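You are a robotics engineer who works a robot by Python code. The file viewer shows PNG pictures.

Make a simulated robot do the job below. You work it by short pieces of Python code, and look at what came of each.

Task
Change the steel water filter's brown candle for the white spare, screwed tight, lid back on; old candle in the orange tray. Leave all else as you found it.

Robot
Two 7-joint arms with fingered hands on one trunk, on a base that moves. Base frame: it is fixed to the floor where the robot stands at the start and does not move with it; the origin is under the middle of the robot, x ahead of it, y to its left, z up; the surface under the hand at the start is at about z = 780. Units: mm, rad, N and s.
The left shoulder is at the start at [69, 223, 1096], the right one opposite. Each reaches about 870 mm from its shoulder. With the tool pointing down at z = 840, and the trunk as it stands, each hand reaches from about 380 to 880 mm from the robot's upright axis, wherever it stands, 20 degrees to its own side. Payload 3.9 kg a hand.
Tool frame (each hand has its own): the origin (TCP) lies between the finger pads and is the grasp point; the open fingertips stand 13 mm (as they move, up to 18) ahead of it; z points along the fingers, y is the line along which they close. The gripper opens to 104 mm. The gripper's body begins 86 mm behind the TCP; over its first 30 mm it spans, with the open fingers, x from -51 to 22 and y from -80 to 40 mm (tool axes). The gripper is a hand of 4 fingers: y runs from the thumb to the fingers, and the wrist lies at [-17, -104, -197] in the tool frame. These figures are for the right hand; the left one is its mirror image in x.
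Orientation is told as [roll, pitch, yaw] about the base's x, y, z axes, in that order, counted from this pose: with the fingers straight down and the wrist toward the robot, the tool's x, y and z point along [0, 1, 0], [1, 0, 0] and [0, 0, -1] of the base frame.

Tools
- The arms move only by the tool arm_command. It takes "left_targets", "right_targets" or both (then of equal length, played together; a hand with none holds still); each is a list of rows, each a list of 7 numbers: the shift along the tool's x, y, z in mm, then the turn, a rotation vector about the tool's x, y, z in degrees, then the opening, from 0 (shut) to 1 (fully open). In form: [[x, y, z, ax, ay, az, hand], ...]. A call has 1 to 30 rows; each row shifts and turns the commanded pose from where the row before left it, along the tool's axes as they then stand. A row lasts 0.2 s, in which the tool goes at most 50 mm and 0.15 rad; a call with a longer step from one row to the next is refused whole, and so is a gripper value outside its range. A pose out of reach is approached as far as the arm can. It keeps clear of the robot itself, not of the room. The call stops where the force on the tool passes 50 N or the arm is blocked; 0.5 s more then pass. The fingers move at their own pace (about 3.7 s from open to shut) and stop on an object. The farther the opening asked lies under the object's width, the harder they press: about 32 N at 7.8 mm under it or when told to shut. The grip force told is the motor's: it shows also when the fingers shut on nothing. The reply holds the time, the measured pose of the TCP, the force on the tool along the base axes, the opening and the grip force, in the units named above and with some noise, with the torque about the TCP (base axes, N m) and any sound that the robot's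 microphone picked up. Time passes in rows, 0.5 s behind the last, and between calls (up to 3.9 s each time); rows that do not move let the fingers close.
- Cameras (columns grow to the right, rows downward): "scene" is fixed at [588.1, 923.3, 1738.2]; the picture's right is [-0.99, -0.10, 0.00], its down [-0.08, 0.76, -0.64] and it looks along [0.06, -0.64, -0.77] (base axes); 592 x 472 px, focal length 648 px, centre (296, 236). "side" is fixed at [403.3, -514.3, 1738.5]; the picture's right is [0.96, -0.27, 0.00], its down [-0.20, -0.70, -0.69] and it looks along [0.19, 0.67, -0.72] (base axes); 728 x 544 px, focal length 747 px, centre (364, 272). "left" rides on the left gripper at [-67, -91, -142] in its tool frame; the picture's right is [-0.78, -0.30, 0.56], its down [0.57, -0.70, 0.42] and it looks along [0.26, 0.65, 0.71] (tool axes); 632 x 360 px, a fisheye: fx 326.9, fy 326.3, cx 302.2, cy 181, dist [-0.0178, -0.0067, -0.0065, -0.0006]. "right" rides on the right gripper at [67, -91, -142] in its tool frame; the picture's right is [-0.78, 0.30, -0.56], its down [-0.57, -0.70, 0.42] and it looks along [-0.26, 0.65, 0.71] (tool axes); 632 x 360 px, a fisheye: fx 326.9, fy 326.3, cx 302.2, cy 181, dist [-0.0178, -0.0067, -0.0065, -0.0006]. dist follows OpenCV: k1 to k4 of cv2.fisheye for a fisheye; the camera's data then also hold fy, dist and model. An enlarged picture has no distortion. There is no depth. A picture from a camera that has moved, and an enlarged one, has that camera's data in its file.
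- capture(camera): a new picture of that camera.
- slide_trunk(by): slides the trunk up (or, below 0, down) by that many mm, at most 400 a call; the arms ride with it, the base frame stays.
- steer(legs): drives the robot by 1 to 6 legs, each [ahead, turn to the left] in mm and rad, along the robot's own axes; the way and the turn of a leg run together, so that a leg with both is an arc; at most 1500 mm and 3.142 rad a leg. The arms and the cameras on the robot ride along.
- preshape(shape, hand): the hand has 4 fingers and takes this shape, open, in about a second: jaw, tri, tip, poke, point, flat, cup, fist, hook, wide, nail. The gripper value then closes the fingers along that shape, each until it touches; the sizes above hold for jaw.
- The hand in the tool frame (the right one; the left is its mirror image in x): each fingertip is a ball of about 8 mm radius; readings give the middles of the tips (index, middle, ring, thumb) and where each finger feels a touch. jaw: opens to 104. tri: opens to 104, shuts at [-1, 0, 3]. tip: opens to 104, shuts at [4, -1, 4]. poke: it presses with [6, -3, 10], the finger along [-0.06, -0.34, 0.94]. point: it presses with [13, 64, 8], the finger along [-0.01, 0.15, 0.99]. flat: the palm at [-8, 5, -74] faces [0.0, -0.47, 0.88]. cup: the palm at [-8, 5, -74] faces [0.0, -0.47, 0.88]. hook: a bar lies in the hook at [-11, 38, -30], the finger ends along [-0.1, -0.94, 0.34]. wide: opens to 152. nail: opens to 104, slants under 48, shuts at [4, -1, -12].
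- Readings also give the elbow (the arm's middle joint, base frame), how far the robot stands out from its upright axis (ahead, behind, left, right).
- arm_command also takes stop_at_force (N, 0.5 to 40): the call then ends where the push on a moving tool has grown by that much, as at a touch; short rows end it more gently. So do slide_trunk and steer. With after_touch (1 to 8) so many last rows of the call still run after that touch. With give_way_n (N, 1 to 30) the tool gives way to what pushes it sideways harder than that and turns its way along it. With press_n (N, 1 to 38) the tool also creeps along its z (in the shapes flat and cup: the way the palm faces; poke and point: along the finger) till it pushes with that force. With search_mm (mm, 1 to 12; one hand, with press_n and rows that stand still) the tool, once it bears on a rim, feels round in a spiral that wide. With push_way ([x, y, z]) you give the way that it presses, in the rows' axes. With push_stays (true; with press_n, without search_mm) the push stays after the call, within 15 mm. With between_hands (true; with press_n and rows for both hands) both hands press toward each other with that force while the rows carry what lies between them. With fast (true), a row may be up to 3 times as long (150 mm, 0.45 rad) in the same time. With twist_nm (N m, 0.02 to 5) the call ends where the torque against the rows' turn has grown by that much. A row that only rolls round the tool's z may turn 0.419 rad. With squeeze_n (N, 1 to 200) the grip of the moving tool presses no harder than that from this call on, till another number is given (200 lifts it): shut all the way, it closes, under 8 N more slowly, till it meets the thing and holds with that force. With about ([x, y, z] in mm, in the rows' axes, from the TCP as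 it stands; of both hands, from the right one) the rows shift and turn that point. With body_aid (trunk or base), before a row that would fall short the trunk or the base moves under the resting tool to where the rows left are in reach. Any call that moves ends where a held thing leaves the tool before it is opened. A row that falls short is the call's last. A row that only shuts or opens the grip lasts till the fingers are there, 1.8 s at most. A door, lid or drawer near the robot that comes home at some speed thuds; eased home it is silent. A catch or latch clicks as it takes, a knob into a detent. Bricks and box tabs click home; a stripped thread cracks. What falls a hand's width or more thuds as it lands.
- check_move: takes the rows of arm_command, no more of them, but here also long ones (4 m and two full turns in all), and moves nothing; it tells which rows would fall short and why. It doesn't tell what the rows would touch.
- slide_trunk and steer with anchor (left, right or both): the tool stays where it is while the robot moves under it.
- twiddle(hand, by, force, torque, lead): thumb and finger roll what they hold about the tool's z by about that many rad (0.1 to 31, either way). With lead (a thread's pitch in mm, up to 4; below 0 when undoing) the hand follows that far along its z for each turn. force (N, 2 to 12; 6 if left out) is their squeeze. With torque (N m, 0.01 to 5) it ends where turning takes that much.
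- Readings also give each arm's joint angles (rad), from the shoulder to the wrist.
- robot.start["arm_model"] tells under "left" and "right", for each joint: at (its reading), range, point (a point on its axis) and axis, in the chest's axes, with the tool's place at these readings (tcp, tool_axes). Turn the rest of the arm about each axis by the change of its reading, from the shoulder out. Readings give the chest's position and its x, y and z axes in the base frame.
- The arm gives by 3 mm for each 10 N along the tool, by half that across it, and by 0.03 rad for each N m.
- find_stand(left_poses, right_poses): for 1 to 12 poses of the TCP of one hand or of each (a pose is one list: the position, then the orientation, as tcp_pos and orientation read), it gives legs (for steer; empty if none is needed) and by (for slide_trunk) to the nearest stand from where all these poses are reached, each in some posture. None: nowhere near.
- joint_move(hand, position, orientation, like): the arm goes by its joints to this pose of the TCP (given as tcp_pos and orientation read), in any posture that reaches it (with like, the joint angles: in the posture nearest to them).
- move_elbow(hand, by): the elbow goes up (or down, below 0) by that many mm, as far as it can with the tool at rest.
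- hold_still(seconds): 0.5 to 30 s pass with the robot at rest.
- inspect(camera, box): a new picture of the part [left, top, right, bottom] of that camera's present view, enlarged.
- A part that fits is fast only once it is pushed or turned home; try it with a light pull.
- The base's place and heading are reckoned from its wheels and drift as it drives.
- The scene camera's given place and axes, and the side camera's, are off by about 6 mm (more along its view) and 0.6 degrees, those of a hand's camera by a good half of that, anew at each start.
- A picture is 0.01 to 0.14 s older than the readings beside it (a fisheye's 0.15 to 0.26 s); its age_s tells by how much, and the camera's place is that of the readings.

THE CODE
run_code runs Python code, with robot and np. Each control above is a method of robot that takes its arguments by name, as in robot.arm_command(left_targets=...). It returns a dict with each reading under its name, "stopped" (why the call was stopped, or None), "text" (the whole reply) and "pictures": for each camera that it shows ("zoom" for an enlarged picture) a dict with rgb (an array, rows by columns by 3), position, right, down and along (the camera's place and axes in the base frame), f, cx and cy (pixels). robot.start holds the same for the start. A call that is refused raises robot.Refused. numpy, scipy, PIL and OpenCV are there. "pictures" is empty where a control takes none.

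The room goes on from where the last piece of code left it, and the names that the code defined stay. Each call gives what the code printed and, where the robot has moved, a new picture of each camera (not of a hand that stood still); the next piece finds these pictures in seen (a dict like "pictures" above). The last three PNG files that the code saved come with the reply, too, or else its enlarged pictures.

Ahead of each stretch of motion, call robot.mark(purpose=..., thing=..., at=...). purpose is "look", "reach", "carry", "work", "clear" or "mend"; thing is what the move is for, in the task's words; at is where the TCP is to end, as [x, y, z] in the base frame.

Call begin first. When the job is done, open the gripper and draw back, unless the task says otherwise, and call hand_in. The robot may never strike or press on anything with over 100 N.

Request:
begin()

```text
The code runs in /workdir/runs/start0.
t: 0.0
left_tcp_pos: [471.9, 379.3, 1004.6]
left_orientation: [-0.001, 0.001, -0.001]
left_ft_force: [-0.1, -0.6, -1.0]
left_torque: [-0.02, 0.02, -0.02]
left_width: 103.7
left_finger_force: 0.0
left_shape: jaw
left_fingertips: [[-11.2, 58.9, 3.3], [10.8, 59.6, 3.7], [35.4, 59.9, -0.3], [0.5, -59.6, 1.1]]
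left_joint angles: [-0.058, 1.246, 0.459, 2.318, 1.218, -1.541, 0.557]
left_elbow: [88.0, 501.5, 1013.5]
right_tcp_pos: [535.4, -54.6, 965.5]
right_orientation: [-0.001, -0.001, 0.0]
right_ft_force: [-0.4, 0.3, -0.2]
right_torque: [0.0, -0.02, -0.01]
right_width: 103.6
right_finger_force: 0.0
right_shape: jaw
right_fingertips: [[12.0, 59.3, 2.9], [-11.3, 59.9, 4.3], [-34.9, 58.5, -0.1], [0.2, -60.6, 0.4]]
right_joint angles: [1.117, 0.881, -0.707, 1.929, -2.224, 1.67, -2.112]
right_elbow: [326.8, -381.6, 1063.8]
trunk travel left (down, up): [-548.0, 392.0]
robot x, y, heading: [2.9, -1.3, -0.005]
stands out: [612.0, 235.0, 578.0, 457.0]
chest position: [0.3, 0.0, 1097.0]
chest axes: [[1.0, 0.0, -0.0002], [0.0, 1.0, -0.0001], [0.0002, 0.0001, 1.0]]
at 0 s; pictures: scene, right, left, side
```

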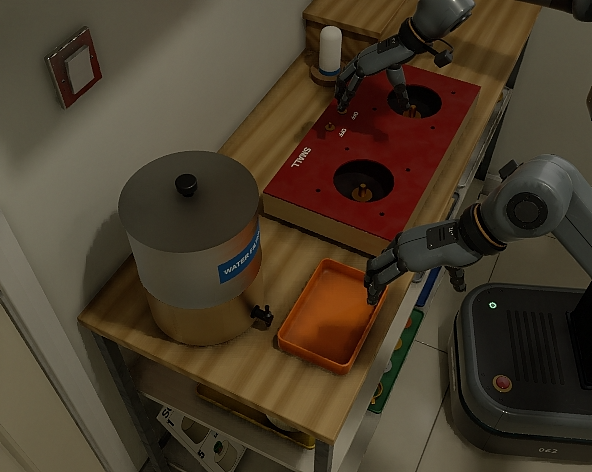

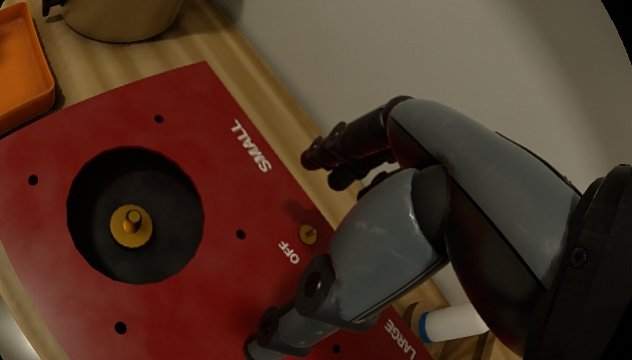

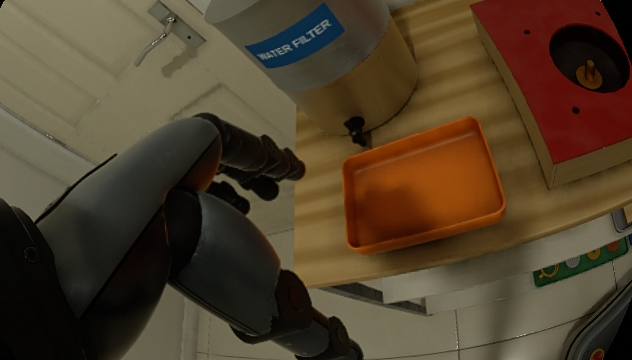

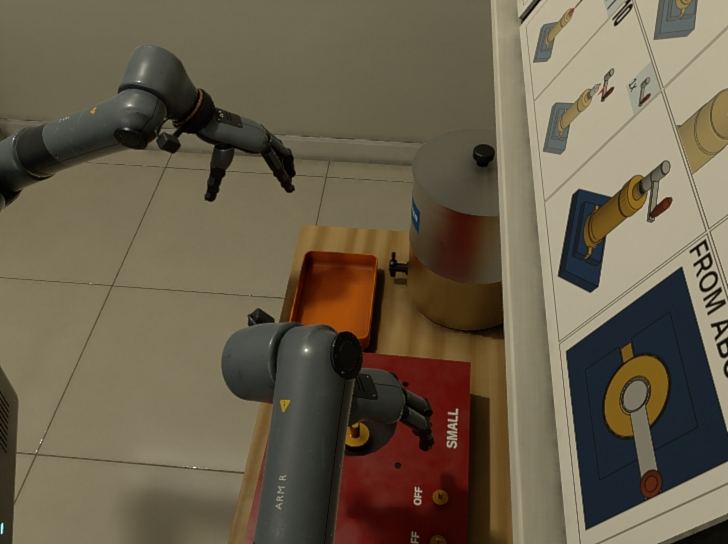

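```python
import numpy as np, json
from PIL import Image
S=robot.start
print(S.keys())
print(json.dumps(S['arm_model'],default=lambda o: np.asarray(o).tolist()))
for k,p in S['pictures'].items():
    print(k,{kk:(vv if kk!='rgb' else vv.shape) for kk,vv in p.items()})
def save(p,name,scale=1):
    im=Image.fromarray(np.asarray(p['rgb'] if isinstance(p,dict) else p).astype(np.uint8))
    if scale!=1: im=im.resize((int(im.width*scale),int(im.height*scale)),Image.LANCZOS)
    im.save(name)
z1=robot.inspect(camera='scene',box=[100,130,300,360])['pictures']['zoom']
z2=robot.inspect(camera='scene',box=[285,10,385,110])['pictures']['zoom']
z3=robot.inspect(camera='side',box=[370,110,550,345])['pictures']['zoom']
for z in (z1,z2,z3): print({kk:(vv if kk!='rgb' else vv.shape) for kk,vv in z.items()})
save(z1,'a.png');save(z2,'b.png');save(z3,'c.png')
```

```text
dict_keys(['stopped', 'text', 't', 'left_tcp_pos', 'left_orientation', 'left_ft_force', 'left_torque', 'left_width', 'left_finger_force', 'left_shape', 'left_fingertips', 'left_joint angles', 'left_elbow', 'right_tcp_pos', 'right_orientation', 'right_ft_force', 'right_torque', 'right_width', 'right_finger_force', 'right_shape', 'right_fingertips', 'right_joint angles', 'right_elbow', 'trunk travel left (down, up)', 'robot x, y, heading', 'stands out', 'chest position', 'chest axes', 'pictures', 'arm_model'])
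{"left": {"at": [-0.05829, 1.24651, 0.4585, 2.31727, 1.21807, -1.54078, 0.55676], "range": [[-1.15192, 2.96706], [-0.40143, 2.56563], [-2.56563, 2.56563], [0.03491, 2.51327], [-2.86234, 2.86234], [-2.00713, 2.00713], [-3.00197, 3.00197]], "point": [[69.8, 153.4, 0.1], [68.6, 222.9, 0.1], [65.7, 305.1, -27.4], [86.1, 501.6, -80.7], [179.7, 467.9, -27.1], [367.0, 397.7, 105.3], [400.1, 397.6, 61.3]], "axis": [[0.0, -0.9553, -0.2956], [0.9983, 0.0172, -0.0555], [0.034, -0.9476, 0.3176], [0.3996, -0.2784, -0.8734], [-0.6956, 0.5285, -0.4867], [-0.4223, -0.8488, -0.3181], [-0.6019, 0.0001, 0.7986]], "slides": [false, false, false, false, false, false, false], "tcp": [471.4, 380.8, -91.3], "tool_axes": [[0.0002, 1.0, 0.0001], [1.0, -0.0002, 0.0001], [0.0001, 0.0001, -1.0]]}, "right": {"at": [1.11701, 0.88174, -0.70633, 1.92772, -2.2239, 1.66941, -2.11237], "range": [[-1.15192, 2.96706], [-0.40143, 2.56563], [-2.56563, 2.56563], [0.03491, 2.51327], [-2.86234, 2.86234], [-2.00713, 2.00713], [-3.00197, 3.00197]], "point": [[69.8, -153.6, 0.1], [88.3, -219.7, 11.1], [153.4, -274.7, -5.2], [324.9, -382.8, -32.9], [390.9, -300.4, 7.7], [430.0, -71.1, 65.9], [463.0, -71.1, 21.9]], "axis": [[0.0, -0.9554, 0.2954], [-0.4383, -0.2655, -0.8587], [0.7509, -0.6332, -0.1875], [-0.0914, -0.3808, 0.9201], [0.3504, 0.8526, 0.3877], [-0.6847, 0.5156, -0.5151], [0.6014, 0.0006, -0.7989]], "slides": [false, false, false, false, false, false, false], "tcp": [534.3, -54.2, -130.7], "tool_axes": [[-0.0003, 1.0, 0.0005], [1.0, 0.0003, -0.0005], [-0.0005, 0.0005, -1.0]]}}
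scene {'position': array([ 588.1,  923.3, 1738.2]), 'right': array([-0.995 , -0.0996,  0.    ]), 'down': array([-0.0764,  0.7638, -0.6409]), 'along': array([ 0.0638, -0.6377, -0.7676]), 'f': 648.4, 'cx': 296.0, 'cy': 236.0, 'age_s': 0.031, 'rgb': (472, 592, 3)}
right {'position': array([ 442.9,   12.9, 1106.3]), 'right': array([ 0.2956, -0.7762,  0.5568]), 'down': array([-0.7019, -0.5719, -0.4246]), 'along': array([ 0.648 , -0.2653, -0.7139]), 'f': 326.9, 'cx': 302.2, 'cy': 181.0, 'fy': 326.3, 'dist': array([-0.0178, -0.0067, -0.0065, -0.0006]), 'model': 'fisheye', 'age_s': 0.215, 'rgb': (360, 632, 3)}
left {'position': array([ 382. ,  315.5, 1146.4]), 'right': array([-0.2974, -0.7764, -0.5556]), 'down': array([-0.7012,  0.5727, -0.4248]), 'along': array([ 0.648 ,  0.2633, -0.7147]), 'f': 326.9, 'cx': 302.2, 'cy': 181.0, 'fy': 326.3, 'dist': array([-0.0178, -0.0067, -0.0065, -0.0006]), 'model': 'fisheye', 'age_s': 0.182, 'rgb': (360, 632, 3)}
side {'position': array([ 403.3, -514.3, 1738.5]), 'right': array([ 0.9621, -0.2727,  0.    ]), 'down': array([-0.1971, -0.6953, -0.6912]), 'along': array([ 0.1885,  0.665 , -0.7227]), 'f': 747.3, 'cx': 364.0, 'cy': 272.0, 'age_s': 0.046, 'rgb': (544, 728, 3)}
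{'position': array([ 588.1,  923.3, 1738.2]), 'right': array([-0.995 , -0.0996,  0.    ]), 'down': array([-0.0764,  0.7638, -0.6409]), 'along': array([ 0.0638, -0.6377, -0.7676]), 'f': 1330.6, 'cx': 493.0, 'cy': 217.5, 'age_s': 0.031, 'rgb': (472, 592, 3)}
{'position': array([ 588.1,  923.3, 1738.2]), 'right': array([-0.995 , -0.0996,  0.    ]), 'down': array([-0.0764,  0.7638, -0.6409]), 'along': array([ 0.0638, -0.6377, -0.7676]), 'f': 3060.5, 'cx': 111.9, 'cy': 1066.7, 'age_s': 0.031, 'rgb': (472, 592, 3)}
{'position': array([ 403.3, -514.3, 1738.5]), 'right': array([ 0.9621, -0.2727,  0.    ]), 'down': array([-0.1971, -0.6953, -0.6912]), 'along': array([ 0.1885,  0.665 , -0.7227]), 'f': 1730.0, 'cx': 141.8, 'cy': 375.0, 'age_s': 0.046, 'rgb': (544, 728, 3)}
at 0 s; pictures: a.png, b.png, c.png
```

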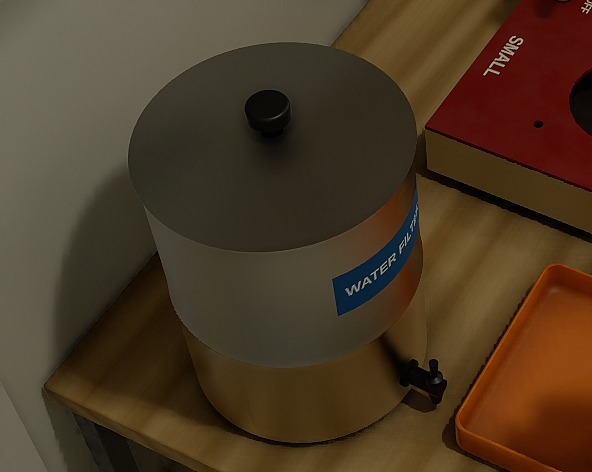

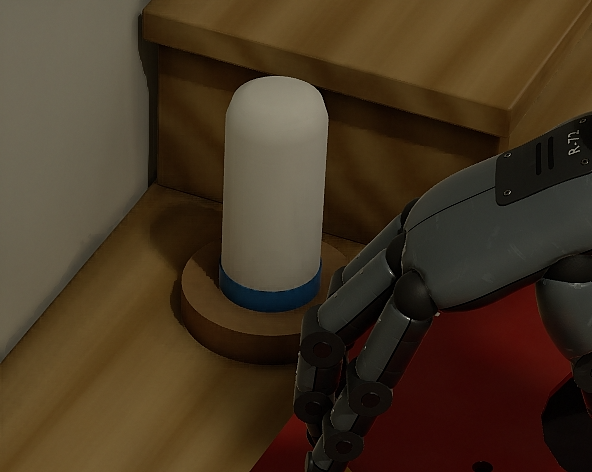

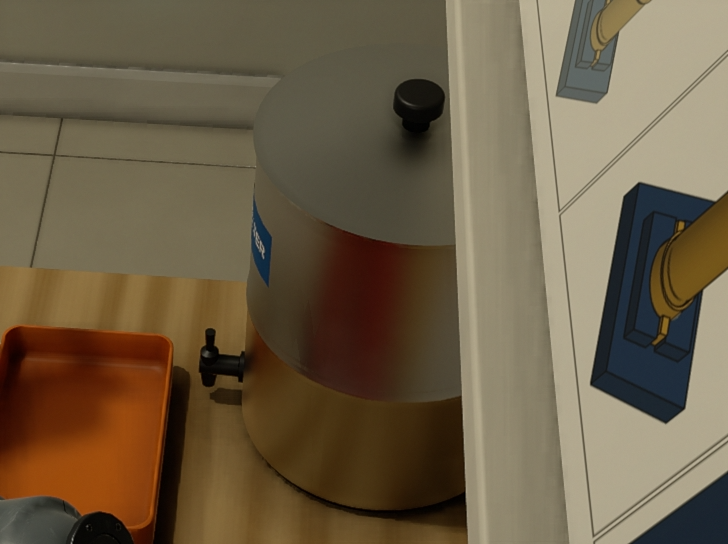

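```python
import cv2
from scipy.spatial.transform import Rotation as Rot
from scipy.optimize import least_squares
def ray(p,u,v):
    if p.get('model')=='fisheye':
        K=np.array([[p['f'],0,p['cx']],[0,p['fy'],p['cy']],[0,0,1.]])
        x,y=cv2.fisheye.undistortPoints(np.array([[[u,v]]],float),K,np.array(p['dist'],float))[0,0]
    else:
        x=(u-p['cx'])/p['f']; y=(v-p['cy'])/p.get('fy',p['f'])
    d=np.array(p['right'])*x+np.array(p['down'])*y+np.array(p['along'])
    return np.array(p['position'],float),d/np.linalg.norm(d)
def proj(p,P):
    P=np.atleast_2d(np.array(P,float))-np.array(p['position'])
    c=np.stack([P@p['right'],P@p['down'],P@p['along']],1)
    if p.get('model')=='fisheye':
        r=np.hypot(c[:,0],c[:,1]); th=np.arctan2(r,c[:,2]); k=p['dist']
        td=th*(1+k[0]*th**2+k[1]*th**4+k[2]*th**6+k[3]*th**8)
        return np.stack([p['cx']+p['f']*td*c[:,0]/r,p['cy']+p['fy']*td*c[:,1]/r],1)
    return np.stack([p['cx']+p['f']*c[:,0]/c[:,2],p['cy']+p.get('fy',p['f'])*c[:,1]/c[:,2]],1)
def onz(p,u,v,z):
    o,d=ray(p,u,v); return o+d*(z-o[2])/d[2]
def tri(*obs):
    A=np.zeros((3,3));b=np.zeros(3);R=[]
    for p,u,v in obs:
        o,d=ray(p,u,v);M=np.eye(3)-np.outer(d,d);A+=M;b+=M@o;R.append((o,M))
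    X=np.linalg.solve(A,b)
    return X.round(1),[round(float(np.linalg.norm(M@(X-o))),1) for o,M in R]
P0=S['pictures']
np.set_printoptions(suppress=True,precision=3)
print('knob top',tri((z1,268,104),(z3,419,95)))
print('tap top',tri((z1,433.5,363),(z3,210.5,331)))
print('table corner (front-left)',tri((P0['scene'],333,441),(P0['side'],301,226),(P0['left'],296,288)))
print('stove corner',tri((P0['scene'],263,192),(P0['side'],470,363),(P0['right'],205,61)))
for n,(u,v) in {'tbl back-left':(77,318),'front-left':(333,441),'back':(305,53),'front':(520,55)}.items(): print(n,onz(P0['scene'],u,v,780))
for (u,v) in [(325,259),(278,338),(347,368),(390,282)]: print('tray scene',onz(P0['scene'],u,v,805))
for (u,v) in [(305,251),(378,255),(370,340)]: print('tray side',onz(P0['side'],u,v,805))
for (u,v) in [(343,160),(474,115),(507,210),(349,250)]: print('tray left',onz(P0['left'],u,v,805))
print('spare blue',tri((z2,270,285),(P0['right'],425,328)))
z4=robot.inspect(camera='right',box=[370,270,520,360])['pictures']['zoom']
z5=robot.inspect(camera='left',box=[190,0,440,160])['pictures']['zoom']
save(z4,'a.png');save(z5,'b.png');save(P0['scene'],'c.png',2)
```

```text
knob top (array([ 810.6,  284. , 1073.9]), [0.2, 0.2])
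tap top (array([695.8, 336.9, 845.1]), [1.1, 1.1])
table corner (front-left) (array([570.1, 524.4, 771.1]), [1.8, 3.2, 4.4])
stove corner (array([735. ,  85.2, 850.8]), [0.7, 3.0, 3.2])
tbl back-left [1028.673  350.328  780.   ]
front-left [571.179 526.384 780.   ]
back [ 704.955 -472.48   780.   ]
front [ 167.165 -517.714  780.   ]
tray scene [607.687 197.056 805.   ]
tray scene [673.426 370.118 805.   ]
tray scene [556.911 414.092 805.   ]
tray scene [489.545 236.999 805.   ]
tray side [560.035 422.906 805.   ]
tray side [681.917 377.913 805.   ]
tray side [615.156 198.119 805.   ]
tray left [677.88 373.5  805.  ]
tray left [609.557 197.008 805.   ]
tray left [486.253 243.126 805.   ]
tray left [556.01  420.637 805.   ]
spare blue (array([ 638.9, -410.7,  777.1]), [0.3, 0.3])
at 0 s; pictures: a.png, b.png, c.png
```

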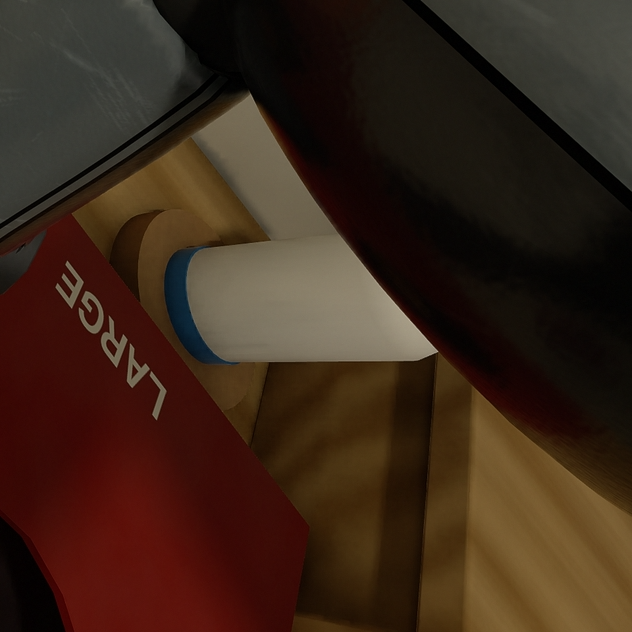

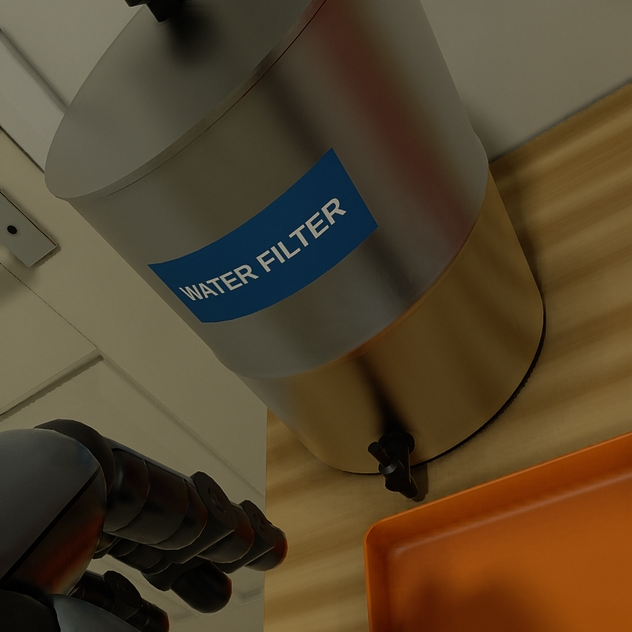

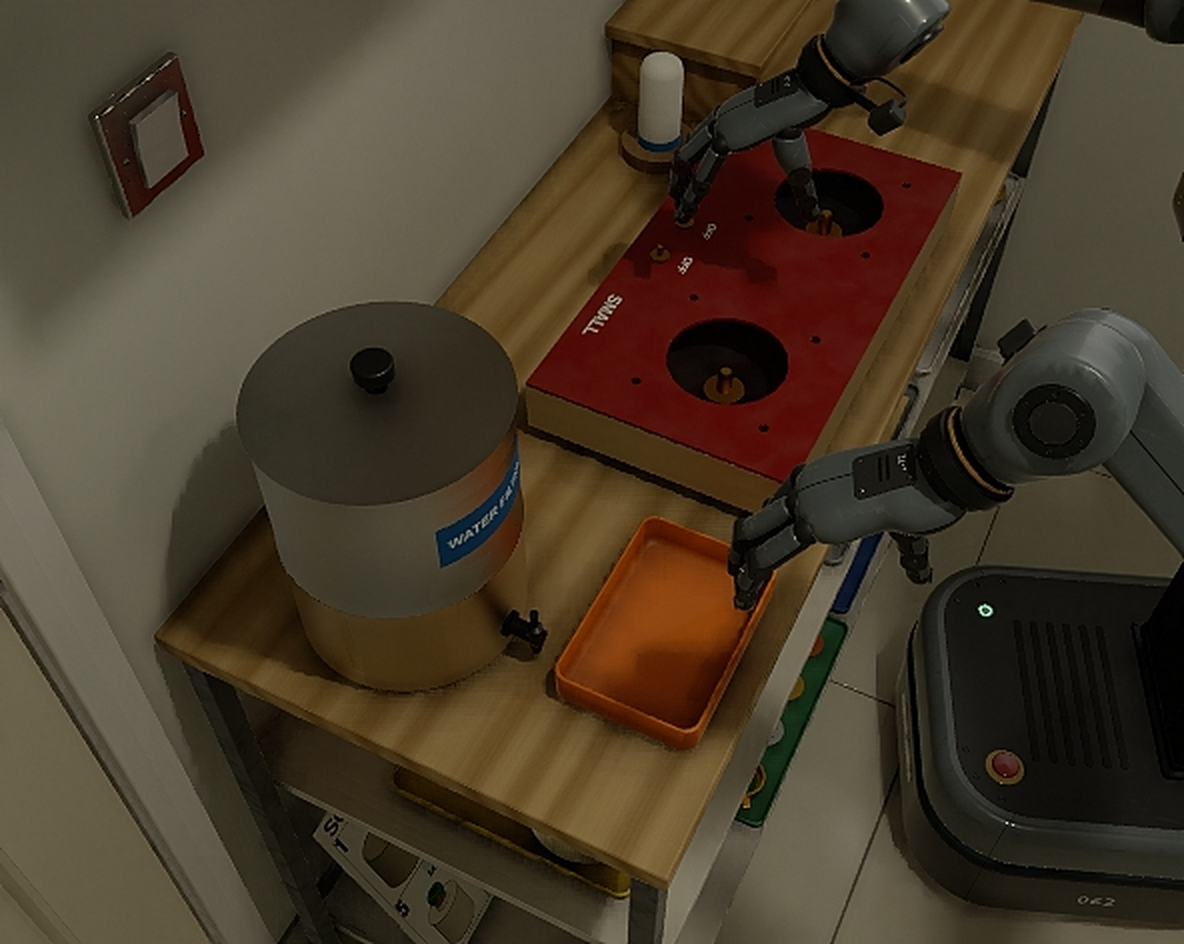

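```python
sc=P0['scene'];sd=P0['side']
th=np.radians(-21.1); U=np.array([np.cos(th),np.sin(th),0]);V=np.array([-np.sin(th),np.cos(th),0]);O=np.array([571,526,0.])
def uv(P): P=np.array(P,float)-O; return np.array([P@U,P@V,P[2]]).round(0)
def fromuv(u,v,z): return O+U*u+V*v+np.array([0,0,z])
def onwall(p,a,b,u0=492):
    o,d=ray(p,a,b); t=(u0-(o-O)@U)/(d@U); return o+t*d
print('shadow corner',uv(onwall(sc,25,166)),uv(onwall(sc,180,0)),uv(onwall(sc,0,140)))
print('filter shadow',uv(onwall(sc,118,210)),uv(onwall(sc,88,255)))
print('switch',uv(onwall(sc,75,68)))
for z in (0,200,250,300):
    print(z,[onz(sc,*q,z).round(0) for q in [(457,330),(457,380),(485,425),(540,437),(490,288),(560,290)]])
zb=robot.inspect(camera='scene',box=[330,230,592,472])['pictures']['zoom']
zc=robot.inspect(camera='scene',box=[380,0,592,260])['pictures']['zoom']
def bright(p,g=0.6): return (255*(np.asarray(p['rgb'])/255.)**g).astype(np.uint8)
save(bright(zb),'a.png',1.6);save(bright(zc),'b.png',1.6);save(bright(P0['right']),'c.png',2)
# lid circle
pts=[(128,160),(135,118),(160,84),(200,58),(280,42),(340,50),(385,75),(410,108),(417,145),(405,185),(370,220),(320,243),(255,252),(200,243),(160,221),(136,192)]
for z in (1030,1040,1050):
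    Q=np.array([onz(z1,*q,z) for q in pts])
    r=least_squares(lambda c:np.hypot(Q[:,0]-c[0],Q[:,1]-c[1])-c[2],[800,280,100]);print(z,r.x,np.abs(r.fun).max())
    Q=np.array([onz(z3,*q,z) for q in [(253,135),(262,105),(285,76),(262,175),(300,213),(360,238),(430,246)]])
    r=least_squares(lambda c:np.hypot(Q[:,0]-c[0],Q[:,1]-c[1])-c[2],[800,280,100]);print(' side',z,r.x,np.abs(r.fun).max())
```

```text
shadow corner [ 492.  -28. 1120.] [ 492. -421. 1163.] [ 492.  -10. 1181.]
filter shadow [ 492. -161.  900.] [492. -69. 877.]
switch [ 492. -163. 1193.]
0 [array([ 196., -191.,   -0.]), array([206., -18.,   0.]), array([136., 115.,   0.]), array([-13., 135.,   0.]), array([  79., -363.,    0.]), array([-148., -378.,    0.])]
200 [array([241., -63., 200.]), array([250.,  90., 200.]), array([188., 208., 200.]), array([ 56., 225., 200.]), array([ 137., -215.,  200.]), array([ -63., -228.,  200.])]
250 [array([252., -31., 250.]), array([261., 117., 250.]), array([201., 231., 250.]), array([ 73., 248., 250.]), array([ 152., -178.,  250.]), array([ -42., -191.,  250.])]
300 [array([263.,   1., 300.]), array([272., 144., 300.]), array([214., 254., 300.]), array([ 91., 271., 300.]), array([ 167., -141.,  300.]), array([ -21., -153.,  300.])]
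1030 [814.227 277.233 105.315] 2.6022950726231215
 side 1030 [812.616 292.945 102.399] 1.4070507684685936
1040 [811.035 286.356 103.828] 2.5655497900360444
 side 1040 [806.839 281.551 100.954] 1.3871904826541055
1050 [807.842 295.479 102.341] 2.5288045379697337
 side 1050 [801.062 270.158  99.509] 1.3673306307264994
at 0 s; pictures: a.png, b.png, c.png
```

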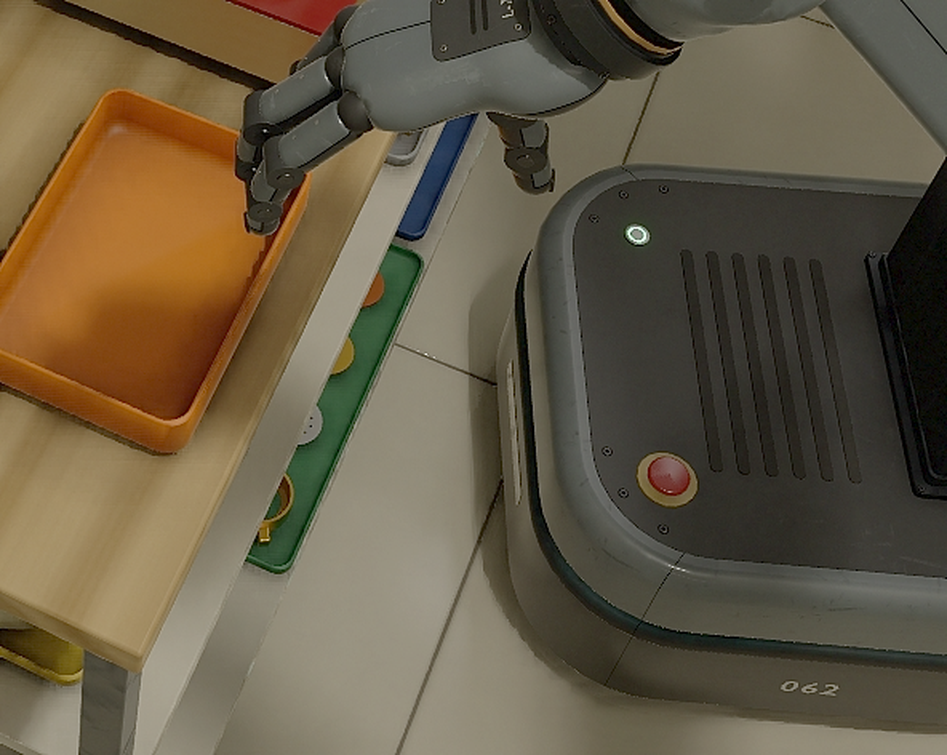

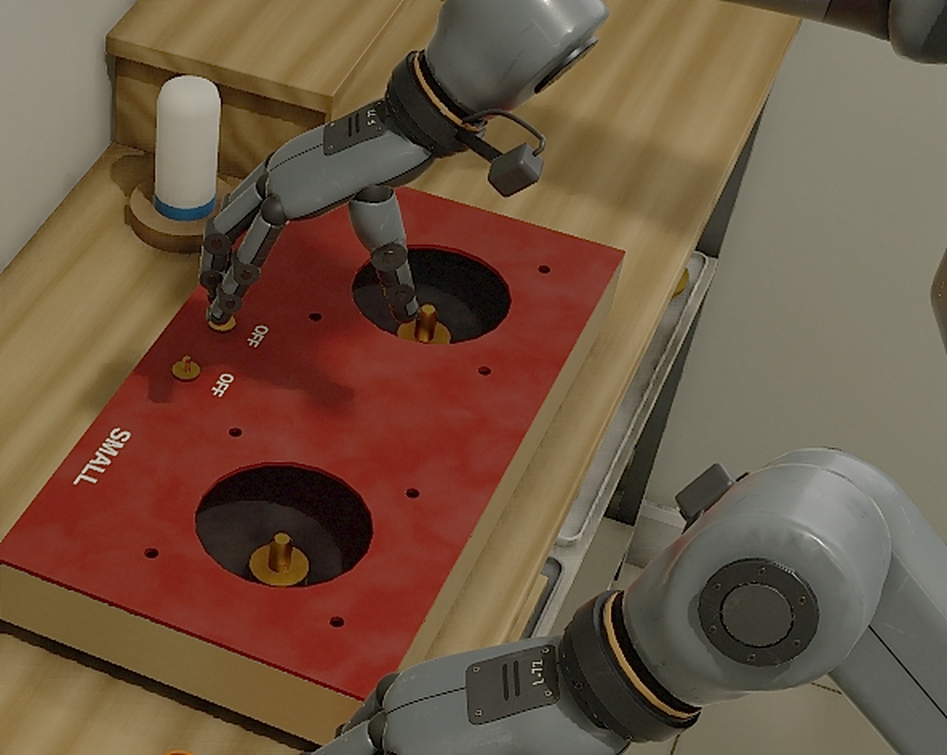

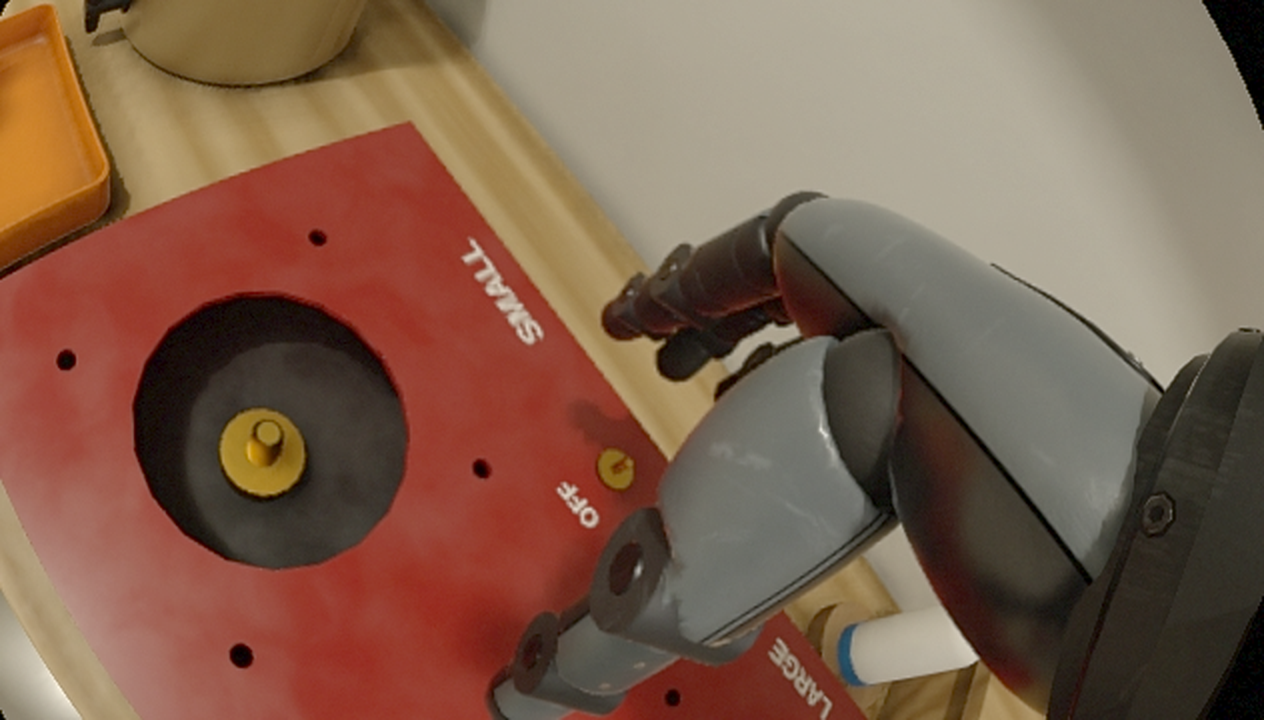

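```python
L=np.array([(663,528),(623,492),(607,451)])/1.6;Rr=np.array([(664,188),(623,194),(594,218)])/1.6
for z in (200,220,240,260):
    print(z,[onz(zb,*q,z)[:2].round(0) for q in L],[onz(zb,*q,z)[:2].round(0) for q in Rr])
out=np.array([(940,728),(750,712),(610,688),(560,660),(525,625),(508,570),(499,450),(498,350)])/1.6
for z in (20,50,100):
    print('low outline',z,[onz(zb,*q,z)[:2].round(0) for q in out])
st=np.array([(940,660),(740,645),(640,630),(580,595),(545,540),(528,480),(520,350),(522,280)])/1.6
for z in (150,180): print('stripe',z,[onz(zb,*q,z)[:2].round(0) for q in st])
for z in (100,150,200,250): print('low shelf',z,[uv(onz(zb,a/1.6,b/1.6,z)) for a,b in [(205,755),(400,335),(480,135)]])
print('left wall',uv(onz(sd,330,161,0)),uv(onz(sd,50,140,0)))
# shelf edges
for q in [(447,0),(467,543),(461,0),(488,543),(522,0),(590,543)]:
    o,d=ray(z3,*q); print(q,uv(o),(d@U)/-d[2],(d@V)/-d[2])
# spare: fit cylinder + stand
def cyl_sil(p,c,r,z):
    o=np.array(p['position']);d=np.array([c[0]-o[0],c[1]-o[1],0]);d/=np.linalg.norm(d);n=np.array([-d[1],d[0],0])
    return proj(p,[np.array([c[0],c[1],z])+n*r,np.array([c[0],c[1],z])-n*r])
def hd(p,u,v,c):
    o,d=ray(p,u,v);d2=d[:2]/np.linalg.norm(d[:2]);w=np.array(c[:2])-o[:2];return abs(d2[0]*w[1]-d2[1]*w[0])
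obs=[(z2,225.5,125),(z2,221.5,250),(z2,327.5,125),(z2,321.5,250),(z4,230,244),(z4,325,236),(z4,260,361.5),(z4,410,360.5)]
r=least_squares(lambda c:[hd(p,u,v,c)-c[2] for p,u,v in obs],[639,-400,25]);print('spare',r.x,r.fun)
SP=r.x.copy()
def zat(p,u,v,c,off=0):
    o,d=ray(p,u,v);dist=np.linalg.norm(np.array(c[:2])-o[:2])+off;return o[2]+d[2]*dist/np.linalg.norm(d[:2])
print('blue bottom',zat(z2,269,311,SP,-SP[2]),zat(z4,166,300,SP,-SP[2]),'blue top',zat(z2,269,291,SP,-SP[2]),zat(z4,188,300,SP,-SP[2]))
print('top',zat(z2,277,76,SP,15),'stand bottom',zat(z2,267,364,SP,-45),zat(z2,267,336,SP,-45))
print('box',uv(onz(z2,157,184,778)),uv(onz(z2,350,243,778)), uv([*SP[:2],0]))
```

```text
200 [array([141., 134.]), array([171., 104.]), array([181.,  67.])] [array([ 106., -211.]), array([ 144., -200.]), array([ 173., -170.])]
220 [array([147., 144.]), array([176., 115.]), array([186.,  79.])] [array([ 112., -196.]), array([ 150., -185.]), array([ 178., -156.])]
240 [array([153., 154.]), array([182., 126.]), array([192.,  90.])] [array([ 118., -181.]), array([ 156., -171.]), array([ 184., -142.])]
260 [array([159., 164.]), array([187., 136.]), array([197., 101.])] [array([ 125., -166.]), array([ 161., -156.]), array([ 189., -128.])]
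low outline 20 [array([-128.,  205.]), array([ 32., 207.]), array([150., 197.]), array([191., 176.]), array([220., 147.]), array([232.,  96.]), array([234., -24.]), array([ 230., -132.])]
low outline 50 [array([-116.,  217.]), array([ 42., 219.]), array([158., 210.]), array([198., 189.]), array([226., 161.]), array([238., 111.]), array([240.,  -7.]), array([ 236., -114.])]
low outline 100 [array([-95., 238.]), array([ 58., 240.]), array([170., 231.]), array([210., 211.]), array([237., 183.]), array([249., 135.]), array([251.,  20.]), array([246., -83.])]
stripe 150 [array([-84., 202.]), array([ 75., 206.]), array([155., 201.]), array([201., 175.]), array([227., 129.]), array([238.,  74.]), array([237., -54.]), array([ 231., -129.])]
stripe 180 [array([-72., 216.]), array([ 85., 219.]), array([163., 214.]), array([208., 189.]), array([233., 144.]), array([244.,  90.]), array([244., -36.]), array([ 238., -109.])]
low shelf 100 [array([   9., -218.,  100.]), array([   3., -659.,  100.]), array([  11., -915.,  100.])]
low shelf 150 [array([   5., -199.,  150.]), array([  -1., -628.,  150.]), array([   7., -876.,  150.])]
low shelf 200 [array([   1., -181.,  200.]), array([  -5., -596.,  200.]), array([   3., -836.,  200.])]
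low shelf 250 [array([  -4., -163.,  250.]), array([  -9., -564.,  250.]), array([  -2., -797.,  250.])]
left wall [-115. 1187.    0.] [-1211.  1217.     0.]
(447, 0) [  218. -1031.  1738.] 0.17060578339933083 1.5020481978214282
(467, 543) [  218. -1031.  1738.] 0.1647141281573297 0.8048285135670065
(461, 0) [  218. -1031.  1738.] 0.18467210171155987 1.5033469049796797
(488, 543) [  218. -1031.  1738.] 0.18001798755617948 0.8062414797255273
(522, 0) [  218. -1031.  1738.] 0.24596106007198648 1.5090055575977752
(590, 543) [  218. -1031.  1738.] 0.25435101892202117 0.8131044582097711
spare [ 639.265 -412.739   26.072] [-0.485 -0.516 -1.055 -0.18   1.202 -0.184  0.478  0.74 ]
blue bottom 778.0881043821663 782.5727467418562 blue top 790.3907850696892 795.6889095494629
top 888.2395046726133 stand bottom 759.0537420628406 776.5404283294678
box [ 492. -902.  778.] [ 378. -900.  778.] [ 402. -851.    0.]
at 0 s; pictures: none, as the robot has not moved
```

```python
AM=S['arm_model']
R0=np.array([[0,1,0],[1,0,0],[0,0,-1.]]).T
def Rof(o): return Rot.from_euler('xyz',o).as_matrix()@R0
def oof(R): return Rot.from_matrix(R@R0.T).as_euler('xyz')
def Ryaw(deg): return Rof([0,0,np.radians(deg)])
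def rodr(a,t):
    K=np.array([[0,-a[2],a[1]],[a[2],0,-a[0]],[-a[1],a[0],0]]);return np.eye(3)+np.sin(t)*K+(1-np.cos(t))*K@K
MD={h:dict(at=np.array(AM[h]['at']),rg=np.array(AM[h]['range']),pt=np.array(AM[h]['point']),ax=np.array(AM[h]['axis'])/np.linalg.norm(AM[h]['axis'],axis=1)[:,None],tcp=np.array(AM[h]['tcp']),R=np.array(AM[h]['tool_axes']).T) for h in ('left','right')}
def fk(h,q):
    m=MD[h];R=np.eye(3);t=np.zeros(3);pts=[];axs=[]
    for i in range(7):
        p=R@m['pt'][i]+t;a=R@m['ax'][i];pts.append(p);axs.append(a)
        Q=rodr(a,q[i]-m['at'][i]);R=Q@R;t=Q@(t-p)+p
    return R@m['tcp']+t,R@m['R'],np.array(pts),np.array(axs)
def ik(h,p,R,q,it=60,mar=0.06):
    m=MD[h];q=np.array(q,float);lo=m['rg'][:,0]+mar;hi=m['rg'][:,1]-mar
    for k in range(it):
        P,Q,pts,axs=fk(h,q)
        e=np.r_[(p-P)/250,Rot.from_matrix(R@Q.T).as_rotvec()]
        if np.linalg.norm(e)<1e-3 and k>3: break
        J=np.vstack([np.cross(axs,P-pts).T/250,axs.T])
        s=(q-(lo+hi)/2)/((hi-lo)/2)
        W=np.diag(np.maximum(1-s**6,0.02))
        Ji=W@J.T@np.linalg.inv(J@W@J.T+1e-3*np.eye(6))
        dq=Ji@e+((np.eye(7)-Ji@J)@(-0.1*s**5) if k<3 else 0)
        q=np.clip(q+dq*min(1,0.3/max(np.abs(dq).max(),1e-9)),lo,hi)
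    return q,np.linalg.norm(e)
def tochest(st,p,R):
    C=rodr([0,0,1],st[2]);return C.T@(np.array(p)-[st[0],st[1],st[3]]),C.T@R
def follow(h,st,p,R,q,n=12):
    p,R=tochest(st,p,R);P,Q,_,_=fk(h,q);rv=Rot.from_matrix(R@Q.T).as_rotvec()
    for s in np.linspace(0,1,n+1)[1:]: q,e=ik(h,P+(p-P)*s,Rot.from_rotvec(rv*s).as_matrix()@Q,q)
    return q,e
def yawrange(h,st,p,y0):
    q0,e=follow(h,st,p,Ryaw(y0),MD[h]['at'])
    if e>5e-3: return None
    out=[]
    for sg in (-1,1):
        q=q0;y=y0
        while abs(y-y0)<180:
            q,e=ik(h,*tochest(st,p,Ryaw(y+sg*6)),q)
            if e>5e-3 or q[3]<0.45: break
            y+=sg*6
        out.append(y)
    return out,round(q0[3],2)
for v0 in (-420,-360,-300):
  for ph in (10,20,30):
    for zc_ in (1230,):
        b=fromuv(-350,v0,0);st=(b[0],b[1],th+np.radians(ph),zc_)
        print(v0,ph,zc_,'R filter',yawrange('right',st,[810,284,1000],15),'R high',yawrange('right',st,[810,284,1165],15),'spare',yawrange('right',st,[630,-390,875],-45),'L knob',yawrange('left',st,[810,284,1068],-22))
za=robot.inspect(camera='scene',box=[160,160,215,210])['pictures']['zoom']
zd=robot.inspect(camera='side',box=[455,130,515,185])['pictures']['zoom']
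save(bright(za,.5),'a.png');save(bright(zd,.5),'b.png')
print(robot.find_stand(left_poses=[[810,284,1068,0,0,-0.4]],right_poses=[[810,284,1000,0,0,-0.7],[810,284,1000,0,0,1.3],[630,-390,875,0,0,-0.8]]))
```

```text
-420 10 1230 R filter ([-3, 15], np.float64(0.52)) R high ([15, 15], np.float64(0.42)) spare ([-105, -33], np.float64(0.95)) L knob ([-106, 92], np.float64(1.63))
-420 20 1230 R filter ([-39, 27], np.float64(0.9)) R high ([-33, 21], np.float64(0.84)) spare ([-117, -33], np.float64(1.07)) L knob ([-88, 68], np.float64(1.42))
-420 30 1230 R filter ([-63, 27], np.float64(1.17)) R high ([-57, 27], np.float64(1.11)) spare ([-129, -33], np.float64(1.14)) L knob ([-64, 44], np.float64(1.15))
-360 10 1230 R filter ([-39, 21], np.float64(0.88)) R high ([-33, 15], np.float64(0.81)) spare ([-93, -45], np.float64(0.76)) L knob ([-112, 86], np.float64(1.65))
-360 20 1230 R filter ([-63, 27], np.float64(1.15)) R high ([-57, 21], np.float64(1.09)) spare ([-111, -45], np.float64(0.89)) L knob ([-94, 68], np.float64(1.44))
-360 30 1230 R filter ([-87, 27], np.float64(1.37)) R high ([-81, 27], np.float64(1.31)) spare ([-117, -45], np.float64(0.97)) L knob ([-70, 44], np.float64(1.18))
-300 10 1230 R filter ([-63, 21], np.float64(1.1)) R high ([-63, 15], np.float64(1.05)) spare None L knob ([-118, 80], np.float64(1.64))
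-300 20 1230 R filter ([-87, 27], np.float64(1.34)) R high ([-81, 21], np.float64(1.28)) spare None L knob ([-94, 56], np.float64(1.42))
-300 30 1230 R filter ([-111, 27], np.float64(1.53)) R high ([-105, 27], np.float64(1.47)) spare None L knob ([-70, 38], np.float64(1.16))
{'stopped': None, 'text': 'legs: [[0.0, 1.19], [403.9, 0.0], [0.0, -1.19]]\nby: 0.0', 'legs': [[0.0, 1.19], [403.9, 0.0], [0.0, -1.19]], 'by': 0.0, 'pictures': {}}
at 0 s; pictures: scene, side, a.png, b.png
```

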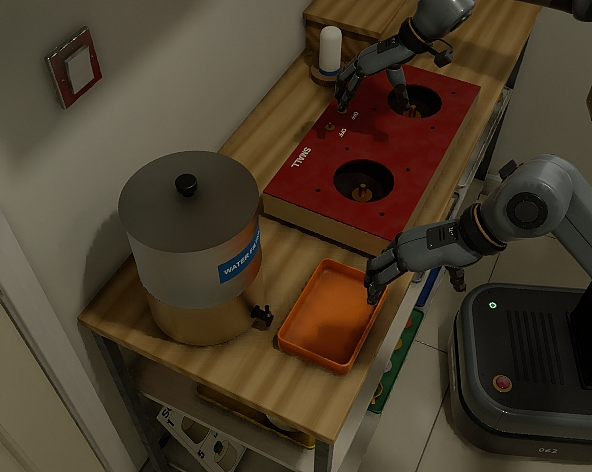

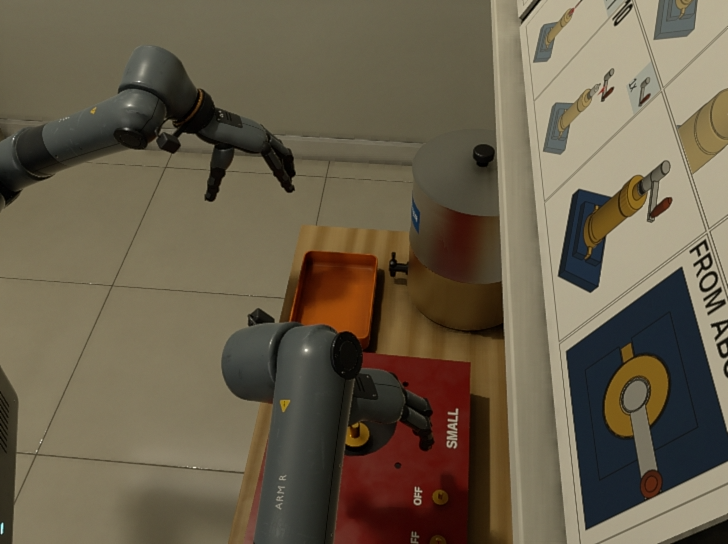

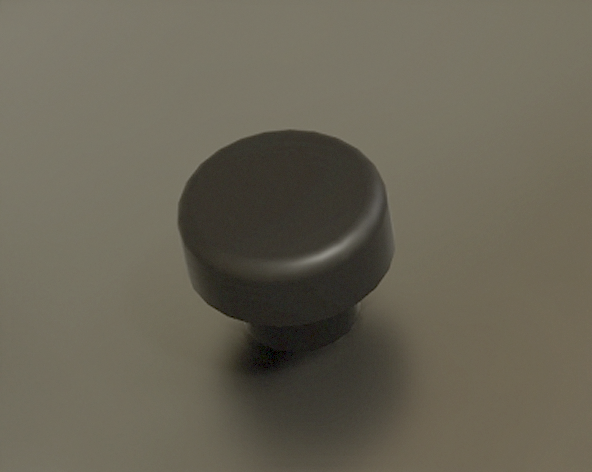

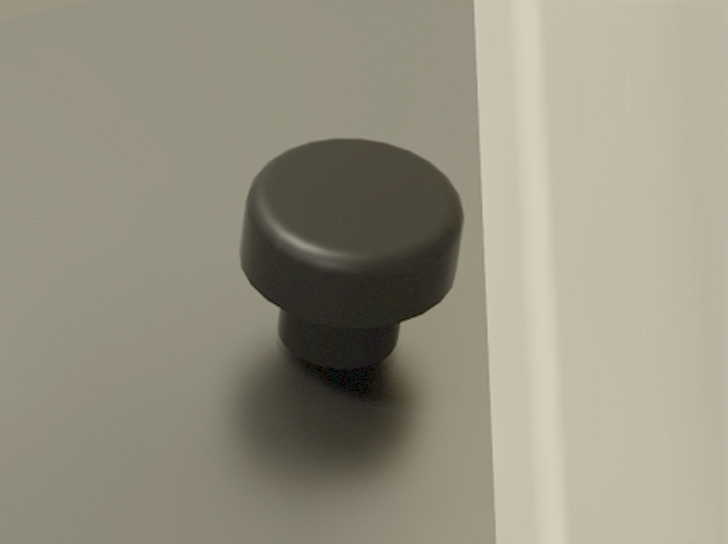

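```python
KN,_=tri((za,283,200),(zd,353,200));print(KN,_)
print('disc bottom',zat(zd,347,328,KN,-16),'stem bottom',zat(zd,338,369,KN,-9),'dia',222/zd['f']*np.dot(KN-zd['position'],zd['along']))
def yawrange(h,st,p,y0,qs=None,vb=False):
    q0,e=follow(h,st,p,Ryaw(y0),MD[h]['at'] if qs is None else qs)
    if e>5e-3: return None
    out=[]
    for sg in (-1,1):
        q=q0;y=y0
        while abs(y-y0)<180:
            q,e=ik(h,*tochest(st,p,Ryaw(y+sg*6)),q)
            if e>5e-3 or q[3]<0.45: break
            y+=sg*6
        out.append(y)
        if vb: print('   ',y,q.round(2),fk(h,q)[2][3].round(0))
    return out,round(float(q0[3]),2)
qf=MD['right']['at'].copy();qf[4]+=np.pi;qf[5]*=-1;qf[6]+=np.pi
print(fk('right',qf)[:2])
b=fromuv(-350,-360,0);st=(b[0],b[1],th+np.radians(25),1230)
print(yawrange('right',st,[810,284,1000],15,None,True))
print(yawrange('right',st,[810,284,1000],15,qf,True))
print(yawrange('right',st,[630,-390,875],-50,None,True))
print(yawrange('right',st,[630,-390,875],-50,qf,True))
for v0 in (-360,-300):
  for ph in (21,30):
    for zc_ in (1150,1230,1310):
        b=fromuv(-345,v0,0);st=(b[0],b[1],th+np.radians(ph),zc_)
        for qs in (None,qf):
            print(v0,ph,zc_,'flip' if qs is not None else '    ','R filter',yawrange('right',st,[810,284,1000],0,qs),'R high',yawrange('right',st,[810,284,1165],0,qs),'spare',yawrange('right',st,[630,-390,875],-65,qs))
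```

```text
[ 810.9  285.2 1074.3] [0.5, 0.5]
disc bottom 1063.5383456333257 stem bottom 1050.45273064812 dia 32.69263375723795
(array([ 618.698, -117.527,  -67.261]), array([[-0.   ,  1.   , -0.   ],
       [ 1.   ,  0.   ,  0.001],
       [ 0.001, -0.   , -1.   ]]))
    -75 [ 1.66  0.16 -1.69  0.32 -1.75  1.71 -1.22] [ 372. -145.   21.]
    27 [ 1.4   0.88 -1.39  1.21 -1.57  0.78 -2.94] [ 345. -358.   19.]
([-75, 27], 1.27)
    -87 [ 1.62 -0.01 -1.78  0.33  1.56 -1.8   2.29] [ 356. -103.   -7.]
    105 [ 1.38  0.33 -0.66  0.51  1.59 -1.64 -1.48] [ 379. -218.  -19.]
([-87, 105], 1.6)
    -116 [ 0.91  1.18 -1.21  0.35 -1.96  1.32 -1.48] [ 255. -452.  -44.]
    -44 [ 0.04  1.44 -0.35  0.9  -1.56  0.6  -2.94] [ 103. -508.  -46.]
([-116, -44], 0.95)
    -128 [ 1.01  1.01 -1.68  0.36  1.56 -1.39  2.04] [ 287. -417.  -67.]
    10 [ 0.58  1.15 -0.04  0.35  1.57 -1.19 -1.24] [ 211. -472.  -69.]
([-128, 10], 1.31)
-360 21 1150      R filter ([-66, 24], 1.21) R high ([-54, 24], 1.01) spare ([-125, -41], 1.07)
-360 21 1150 flip R filter ([-84, 96], 1.55) R high ([-66, 84], 1.4) spare ([-137, 19], 1.42)
-360 21 1230      R filter ([-66, 24], 1.21) R high ([-66, 24], 1.15) spare ([-113, -41], 0.96)
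-360 21 1230 flip R filter ([-78, 96], 1.52) R high ([-78, 90], 1.52) spare ([-125, 13], 1.29)
-360 21 1310      R filter ([-60, 24], 1.13) R high ([-66, 24], 1.21) spare ([-95, -47], 0.74)
-360 21 1310 flip R filter ([-72, 90], 1.42) R high ([-84, 96], 1.55) spare ([-107, -5], 1.07)
-360 30 1150      R filter ([-90, 30], 1.41) R high ([-72, 24], 1.22) spare ([-131, -41], 1.12)
-360 30 1150 flip R filter ([-102, 120], 1.74) R high ([-84, 102], 1.6) spare ([-143, 19], 1.51)
-360 30 1230      R filter ([-90, 30], 1.41) R high ([-84, 30], 1.34) spare ([-119, -41], 1.01)
-360 30 1230 flip R filter ([-102, 120], 1.71) R high ([-96, 114], 1.7) spare ([-137, 13], 1.37)
-360 30 1310      R filter ([-78, 30], 1.34) R high ([-90, 30], 1.41) spare ([-107, -47], 0.81)
-360 30 1310 flip R filter ([-96, 108], 1.61) R high ([-102, 120], 1.74) spare ([-119, 1], 1.15)
-300 21 1150      R filter ([-90, 24], 1.41) R high ([-78, 18], 1.21) spare ([-113, -47], 0.87)
-300 21 1150 flip R filter ([-108, 114], 1.74) R high ([-90, 96], 1.6) spare ([-125, 1], 1.25)
-300 21 1230      R filter ([-90, 24], 1.4) R high ([-84, 24], 1.34) spare ([-101, -53], 0.73)
-300 21 1230 flip R filter ([-108, 114], 1.71) R high ([-102, 108], 1.7) spare ([-113, -11], 1.11)
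-300 21 1310      R filter ([-84, 24], 1.34) R high ([-90, 24], 1.4) spare ([-65, -65], 0.43)
-300 21 1310 flip R filter ([-96, 108], 1.61) R high ([-108, 114], 1.74) spare ([-95, -29], 0.84)
-300 30 1150      R filter ([-114, 24], 1.57) R high ([-96, 24], 1.39) spare ([-119, -53], 0.93)
-300 30 1150 flip R filter ([-126, 138], 1.9) R high ([-102, 114], 1.77) spare ([-131, 1], 1.33)
-300 30 1230      R filter ([-114, 30], 1.57) R high ([-108, 24], 1.51) spare ([-107, -53], 0.79)
-300 30 1230 flip R filter ([-132, 138], 1.87) R high ([-114, 126], 1.87) spare ([-119, -11], 1.19)
-300 30 1310      R filter ([-108, 30], 1.52) R high ([-114, 24], 1.57) spare ([-77, -59], 0.52)
-300 30 1310 flip R filter ([-120, 126], 1.78) R high ([-126, 138], 1.9) spare ([-101, -23], 0.94)
at 0 s; pictures: none, as the robot has not moved
```

```python
b=fromuv(-345,-350,0);st=(b[0],b[1],th+np.radians(27),1097);print(st)
print('filter',yawrange('right',st,[810,284,1000],10,qf,True))
print('high',yawrange('right',st,[810,284,1175],10,qf,True))
print('spare',yawrange('right',st,[630,-390,875],-55,qf,True))
print('knob',yawrange('left',st,[810,284,1070],-20,None,True),yawrange('left',st,[810,284,1120],-20,None))
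for yaw in (-20,-40,-60):
  for tl in (50,60):
    R=Ryaw(yaw)@rodr([0,1,0],np.radians(tl))
    for qs in (qf,MD['right']['at']):
        q,e=follow('right',st,[570,280,850],R,qs); print(yaw,tl,R[:,2].round(2),q.round(2),round(e,4),fk('right',q)[2][3].round(0))
st0=(0,0,0,1097)
for p,yw in (([450,-250,1150],20),([480,-230,1150],30),([480,-200,1200],30)):
    q,e=follow('right',st0,p,Ryaw(yw),qf);print(p,q.round(2),e)
    print([fk('right',MD['right']['at']*(1-s)+q*s)[0].round(0)+[0,0,1097] for s in np.linspace(0,1,7)])
```

```text
(np.float64(123.13214764318836), np.float64(323.66516161249643), np.float64(0.10297442586766542), 1097)
    -98 [ 1.88  0.05 -2.2   0.28  2.13 -1.95  2.31] [ 356. -104.   61.]
    112 [ 1.58  0.39 -0.56  0.42  1.59 -1.89 -1.49] [ 379. -217.   51.]
filter ([-98, 112], 1.7)
    -74 [ 2.21  0.21 -2.23  0.48  2.1  -1.93  1.86] [ 327. -120.  165.]
    88 [ 1.91  0.44 -0.56  0.25  1.57 -1.87 -1.08] [ 353. -202.  149.]
high ([-74, 88], 1.44)
    -145 [ 1.2   1.26 -1.67  0.52  1.57 -1.72  2.2 ] [ 265. -450.    9.]
    23 [ 0.63  1.36 -0.02  0.43  1.61 -1.52 -1.3 ] [ 189. -492.  -14.]
spare ([-145, 23], 1.51)
    -68 [ 1.83  0.11 -0.75  0.36  1.63 -1.44 -0.74] [355. 117.  92.]
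    40 [ 1.98 -0.08 -1.44  0.43  1.31 -1.67  1.55] [323.  54.  89.]
knob ([-68, 40], 1.2) ([-62, 34], 1.09)
-20 50 [ 0.26  0.72 -0.64] [-0.59 -0.34 -0.52  2.45 -0.1  -1.11  0.63] 0.1289 [ -44. -105. -242.]
-20 50 [ 0.26  0.72 -0.64] [-0.39  0.31 -0.07  2.45 -2.69  1.   -2.17] 0.0098 [ -22. -307. -264.]
-20 60 [ 0.3   0.81 -0.5 ] [-0.33  0.84 -0.61  2.45 -0.31 -0.65  2.06] 0.0023 [   4. -425. -199.]
-20 60 [ 0.3   0.81 -0.5 ] [-0.4   0.63 -0.11  2.41 -2.62  0.67 -1.85] 0.0 [ -17. -389. -224.]
-40 50 [ 0.49  0.59 -0.64] [-0.54  0.   -0.72  2.42 -0.7  -1.    1.51] 0.0 [ -61. -195. -260.]
-40 50 [ 0.49  0.59 -0.64] [ 2.38  0.24 -2.39  2.44 -2.51  1.23  0.99] 0.0 [ 298. -120.  208.]
-40 60 [ 0.56  0.66 -0.5 ] [-0.68 -0.03 -0.69  2.39 -0.68 -0.7   1.56] 0.0 [ -94. -180. -241.]
-40 60 [ 0.56  0.66 -0.5 ] [ 2.37 -0.04 -2.44  2.41 -2.53  1.39  1.36] 0.0 [287. -52. 167.]
-60 50 [ 0.66  0.38 -0.64] [-0.16  0.3  -0.93  2.29 -0.91 -1.55  2.2 ] 0.0 [  39. -286. -282.]
-60 50 [ 0.66  0.38 -0.64] [ 1.72  0.75 -1.88  2.36 -2.47  1.79  0.39] 0.0 [ 361. -304.   83.]
-60 60 [ 0.75  0.43 -0.5 ] [-0.32  0.29 -0.89  2.26 -1.08 -1.27  2.36] 0.0 [ -10. -281. -274.]
-60 60 [ 0.75  0.43 -0.5 ] [ 1.92  0.49 -2.11  2.32 -2.43  1.76  0.8 ] 0.0 [ 365. -218.  117.]
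[450, -250, 1150] [ 0.86  2.02 -0.18  2.26  2.05 -1.22  0.48] 7.126071282579277e-06
[array([534., -54., 966.]), array([ 451.,   30., 1075.]), array([ 425.,   26., 1271.]), array([ 489.,  -73., 1413.]), array([ 573., -189., 1403.]), array([ 572., -252., 1277.]), array([ 450., -250., 1150.])]
[480, -230, 1150] [ 1.01  1.68 -0.29  2.17  1.9  -1.39  0.4 ] 4.92796463767406e-08
[array([534., -54., 966.]), array([ 450.,   51., 1080.]), array([ 423.,   52., 1285.]), array([ 499.,  -53., 1428.]), array([ 599., -171., 1408.]), array([ 604., -227., 1272.]), array([ 480., -230., 1150.])]
[480, -200, 1200] [ 1.34  1.54 -0.48  2.08  1.88 -1.53  0.49] 4.0158032105266414e-07
[array([534., -54., 966.]), array([ 449.,   67., 1091.]), array([ 416.,   74., 1308.]), array([ 492.,  -25., 1461.]), array([ 596., -137., 1446.]), array([ 604., -190., 1315.]), array([ 480., -200., 1200.])]
at 0 s; pictures: none, as the robot has not moved
```

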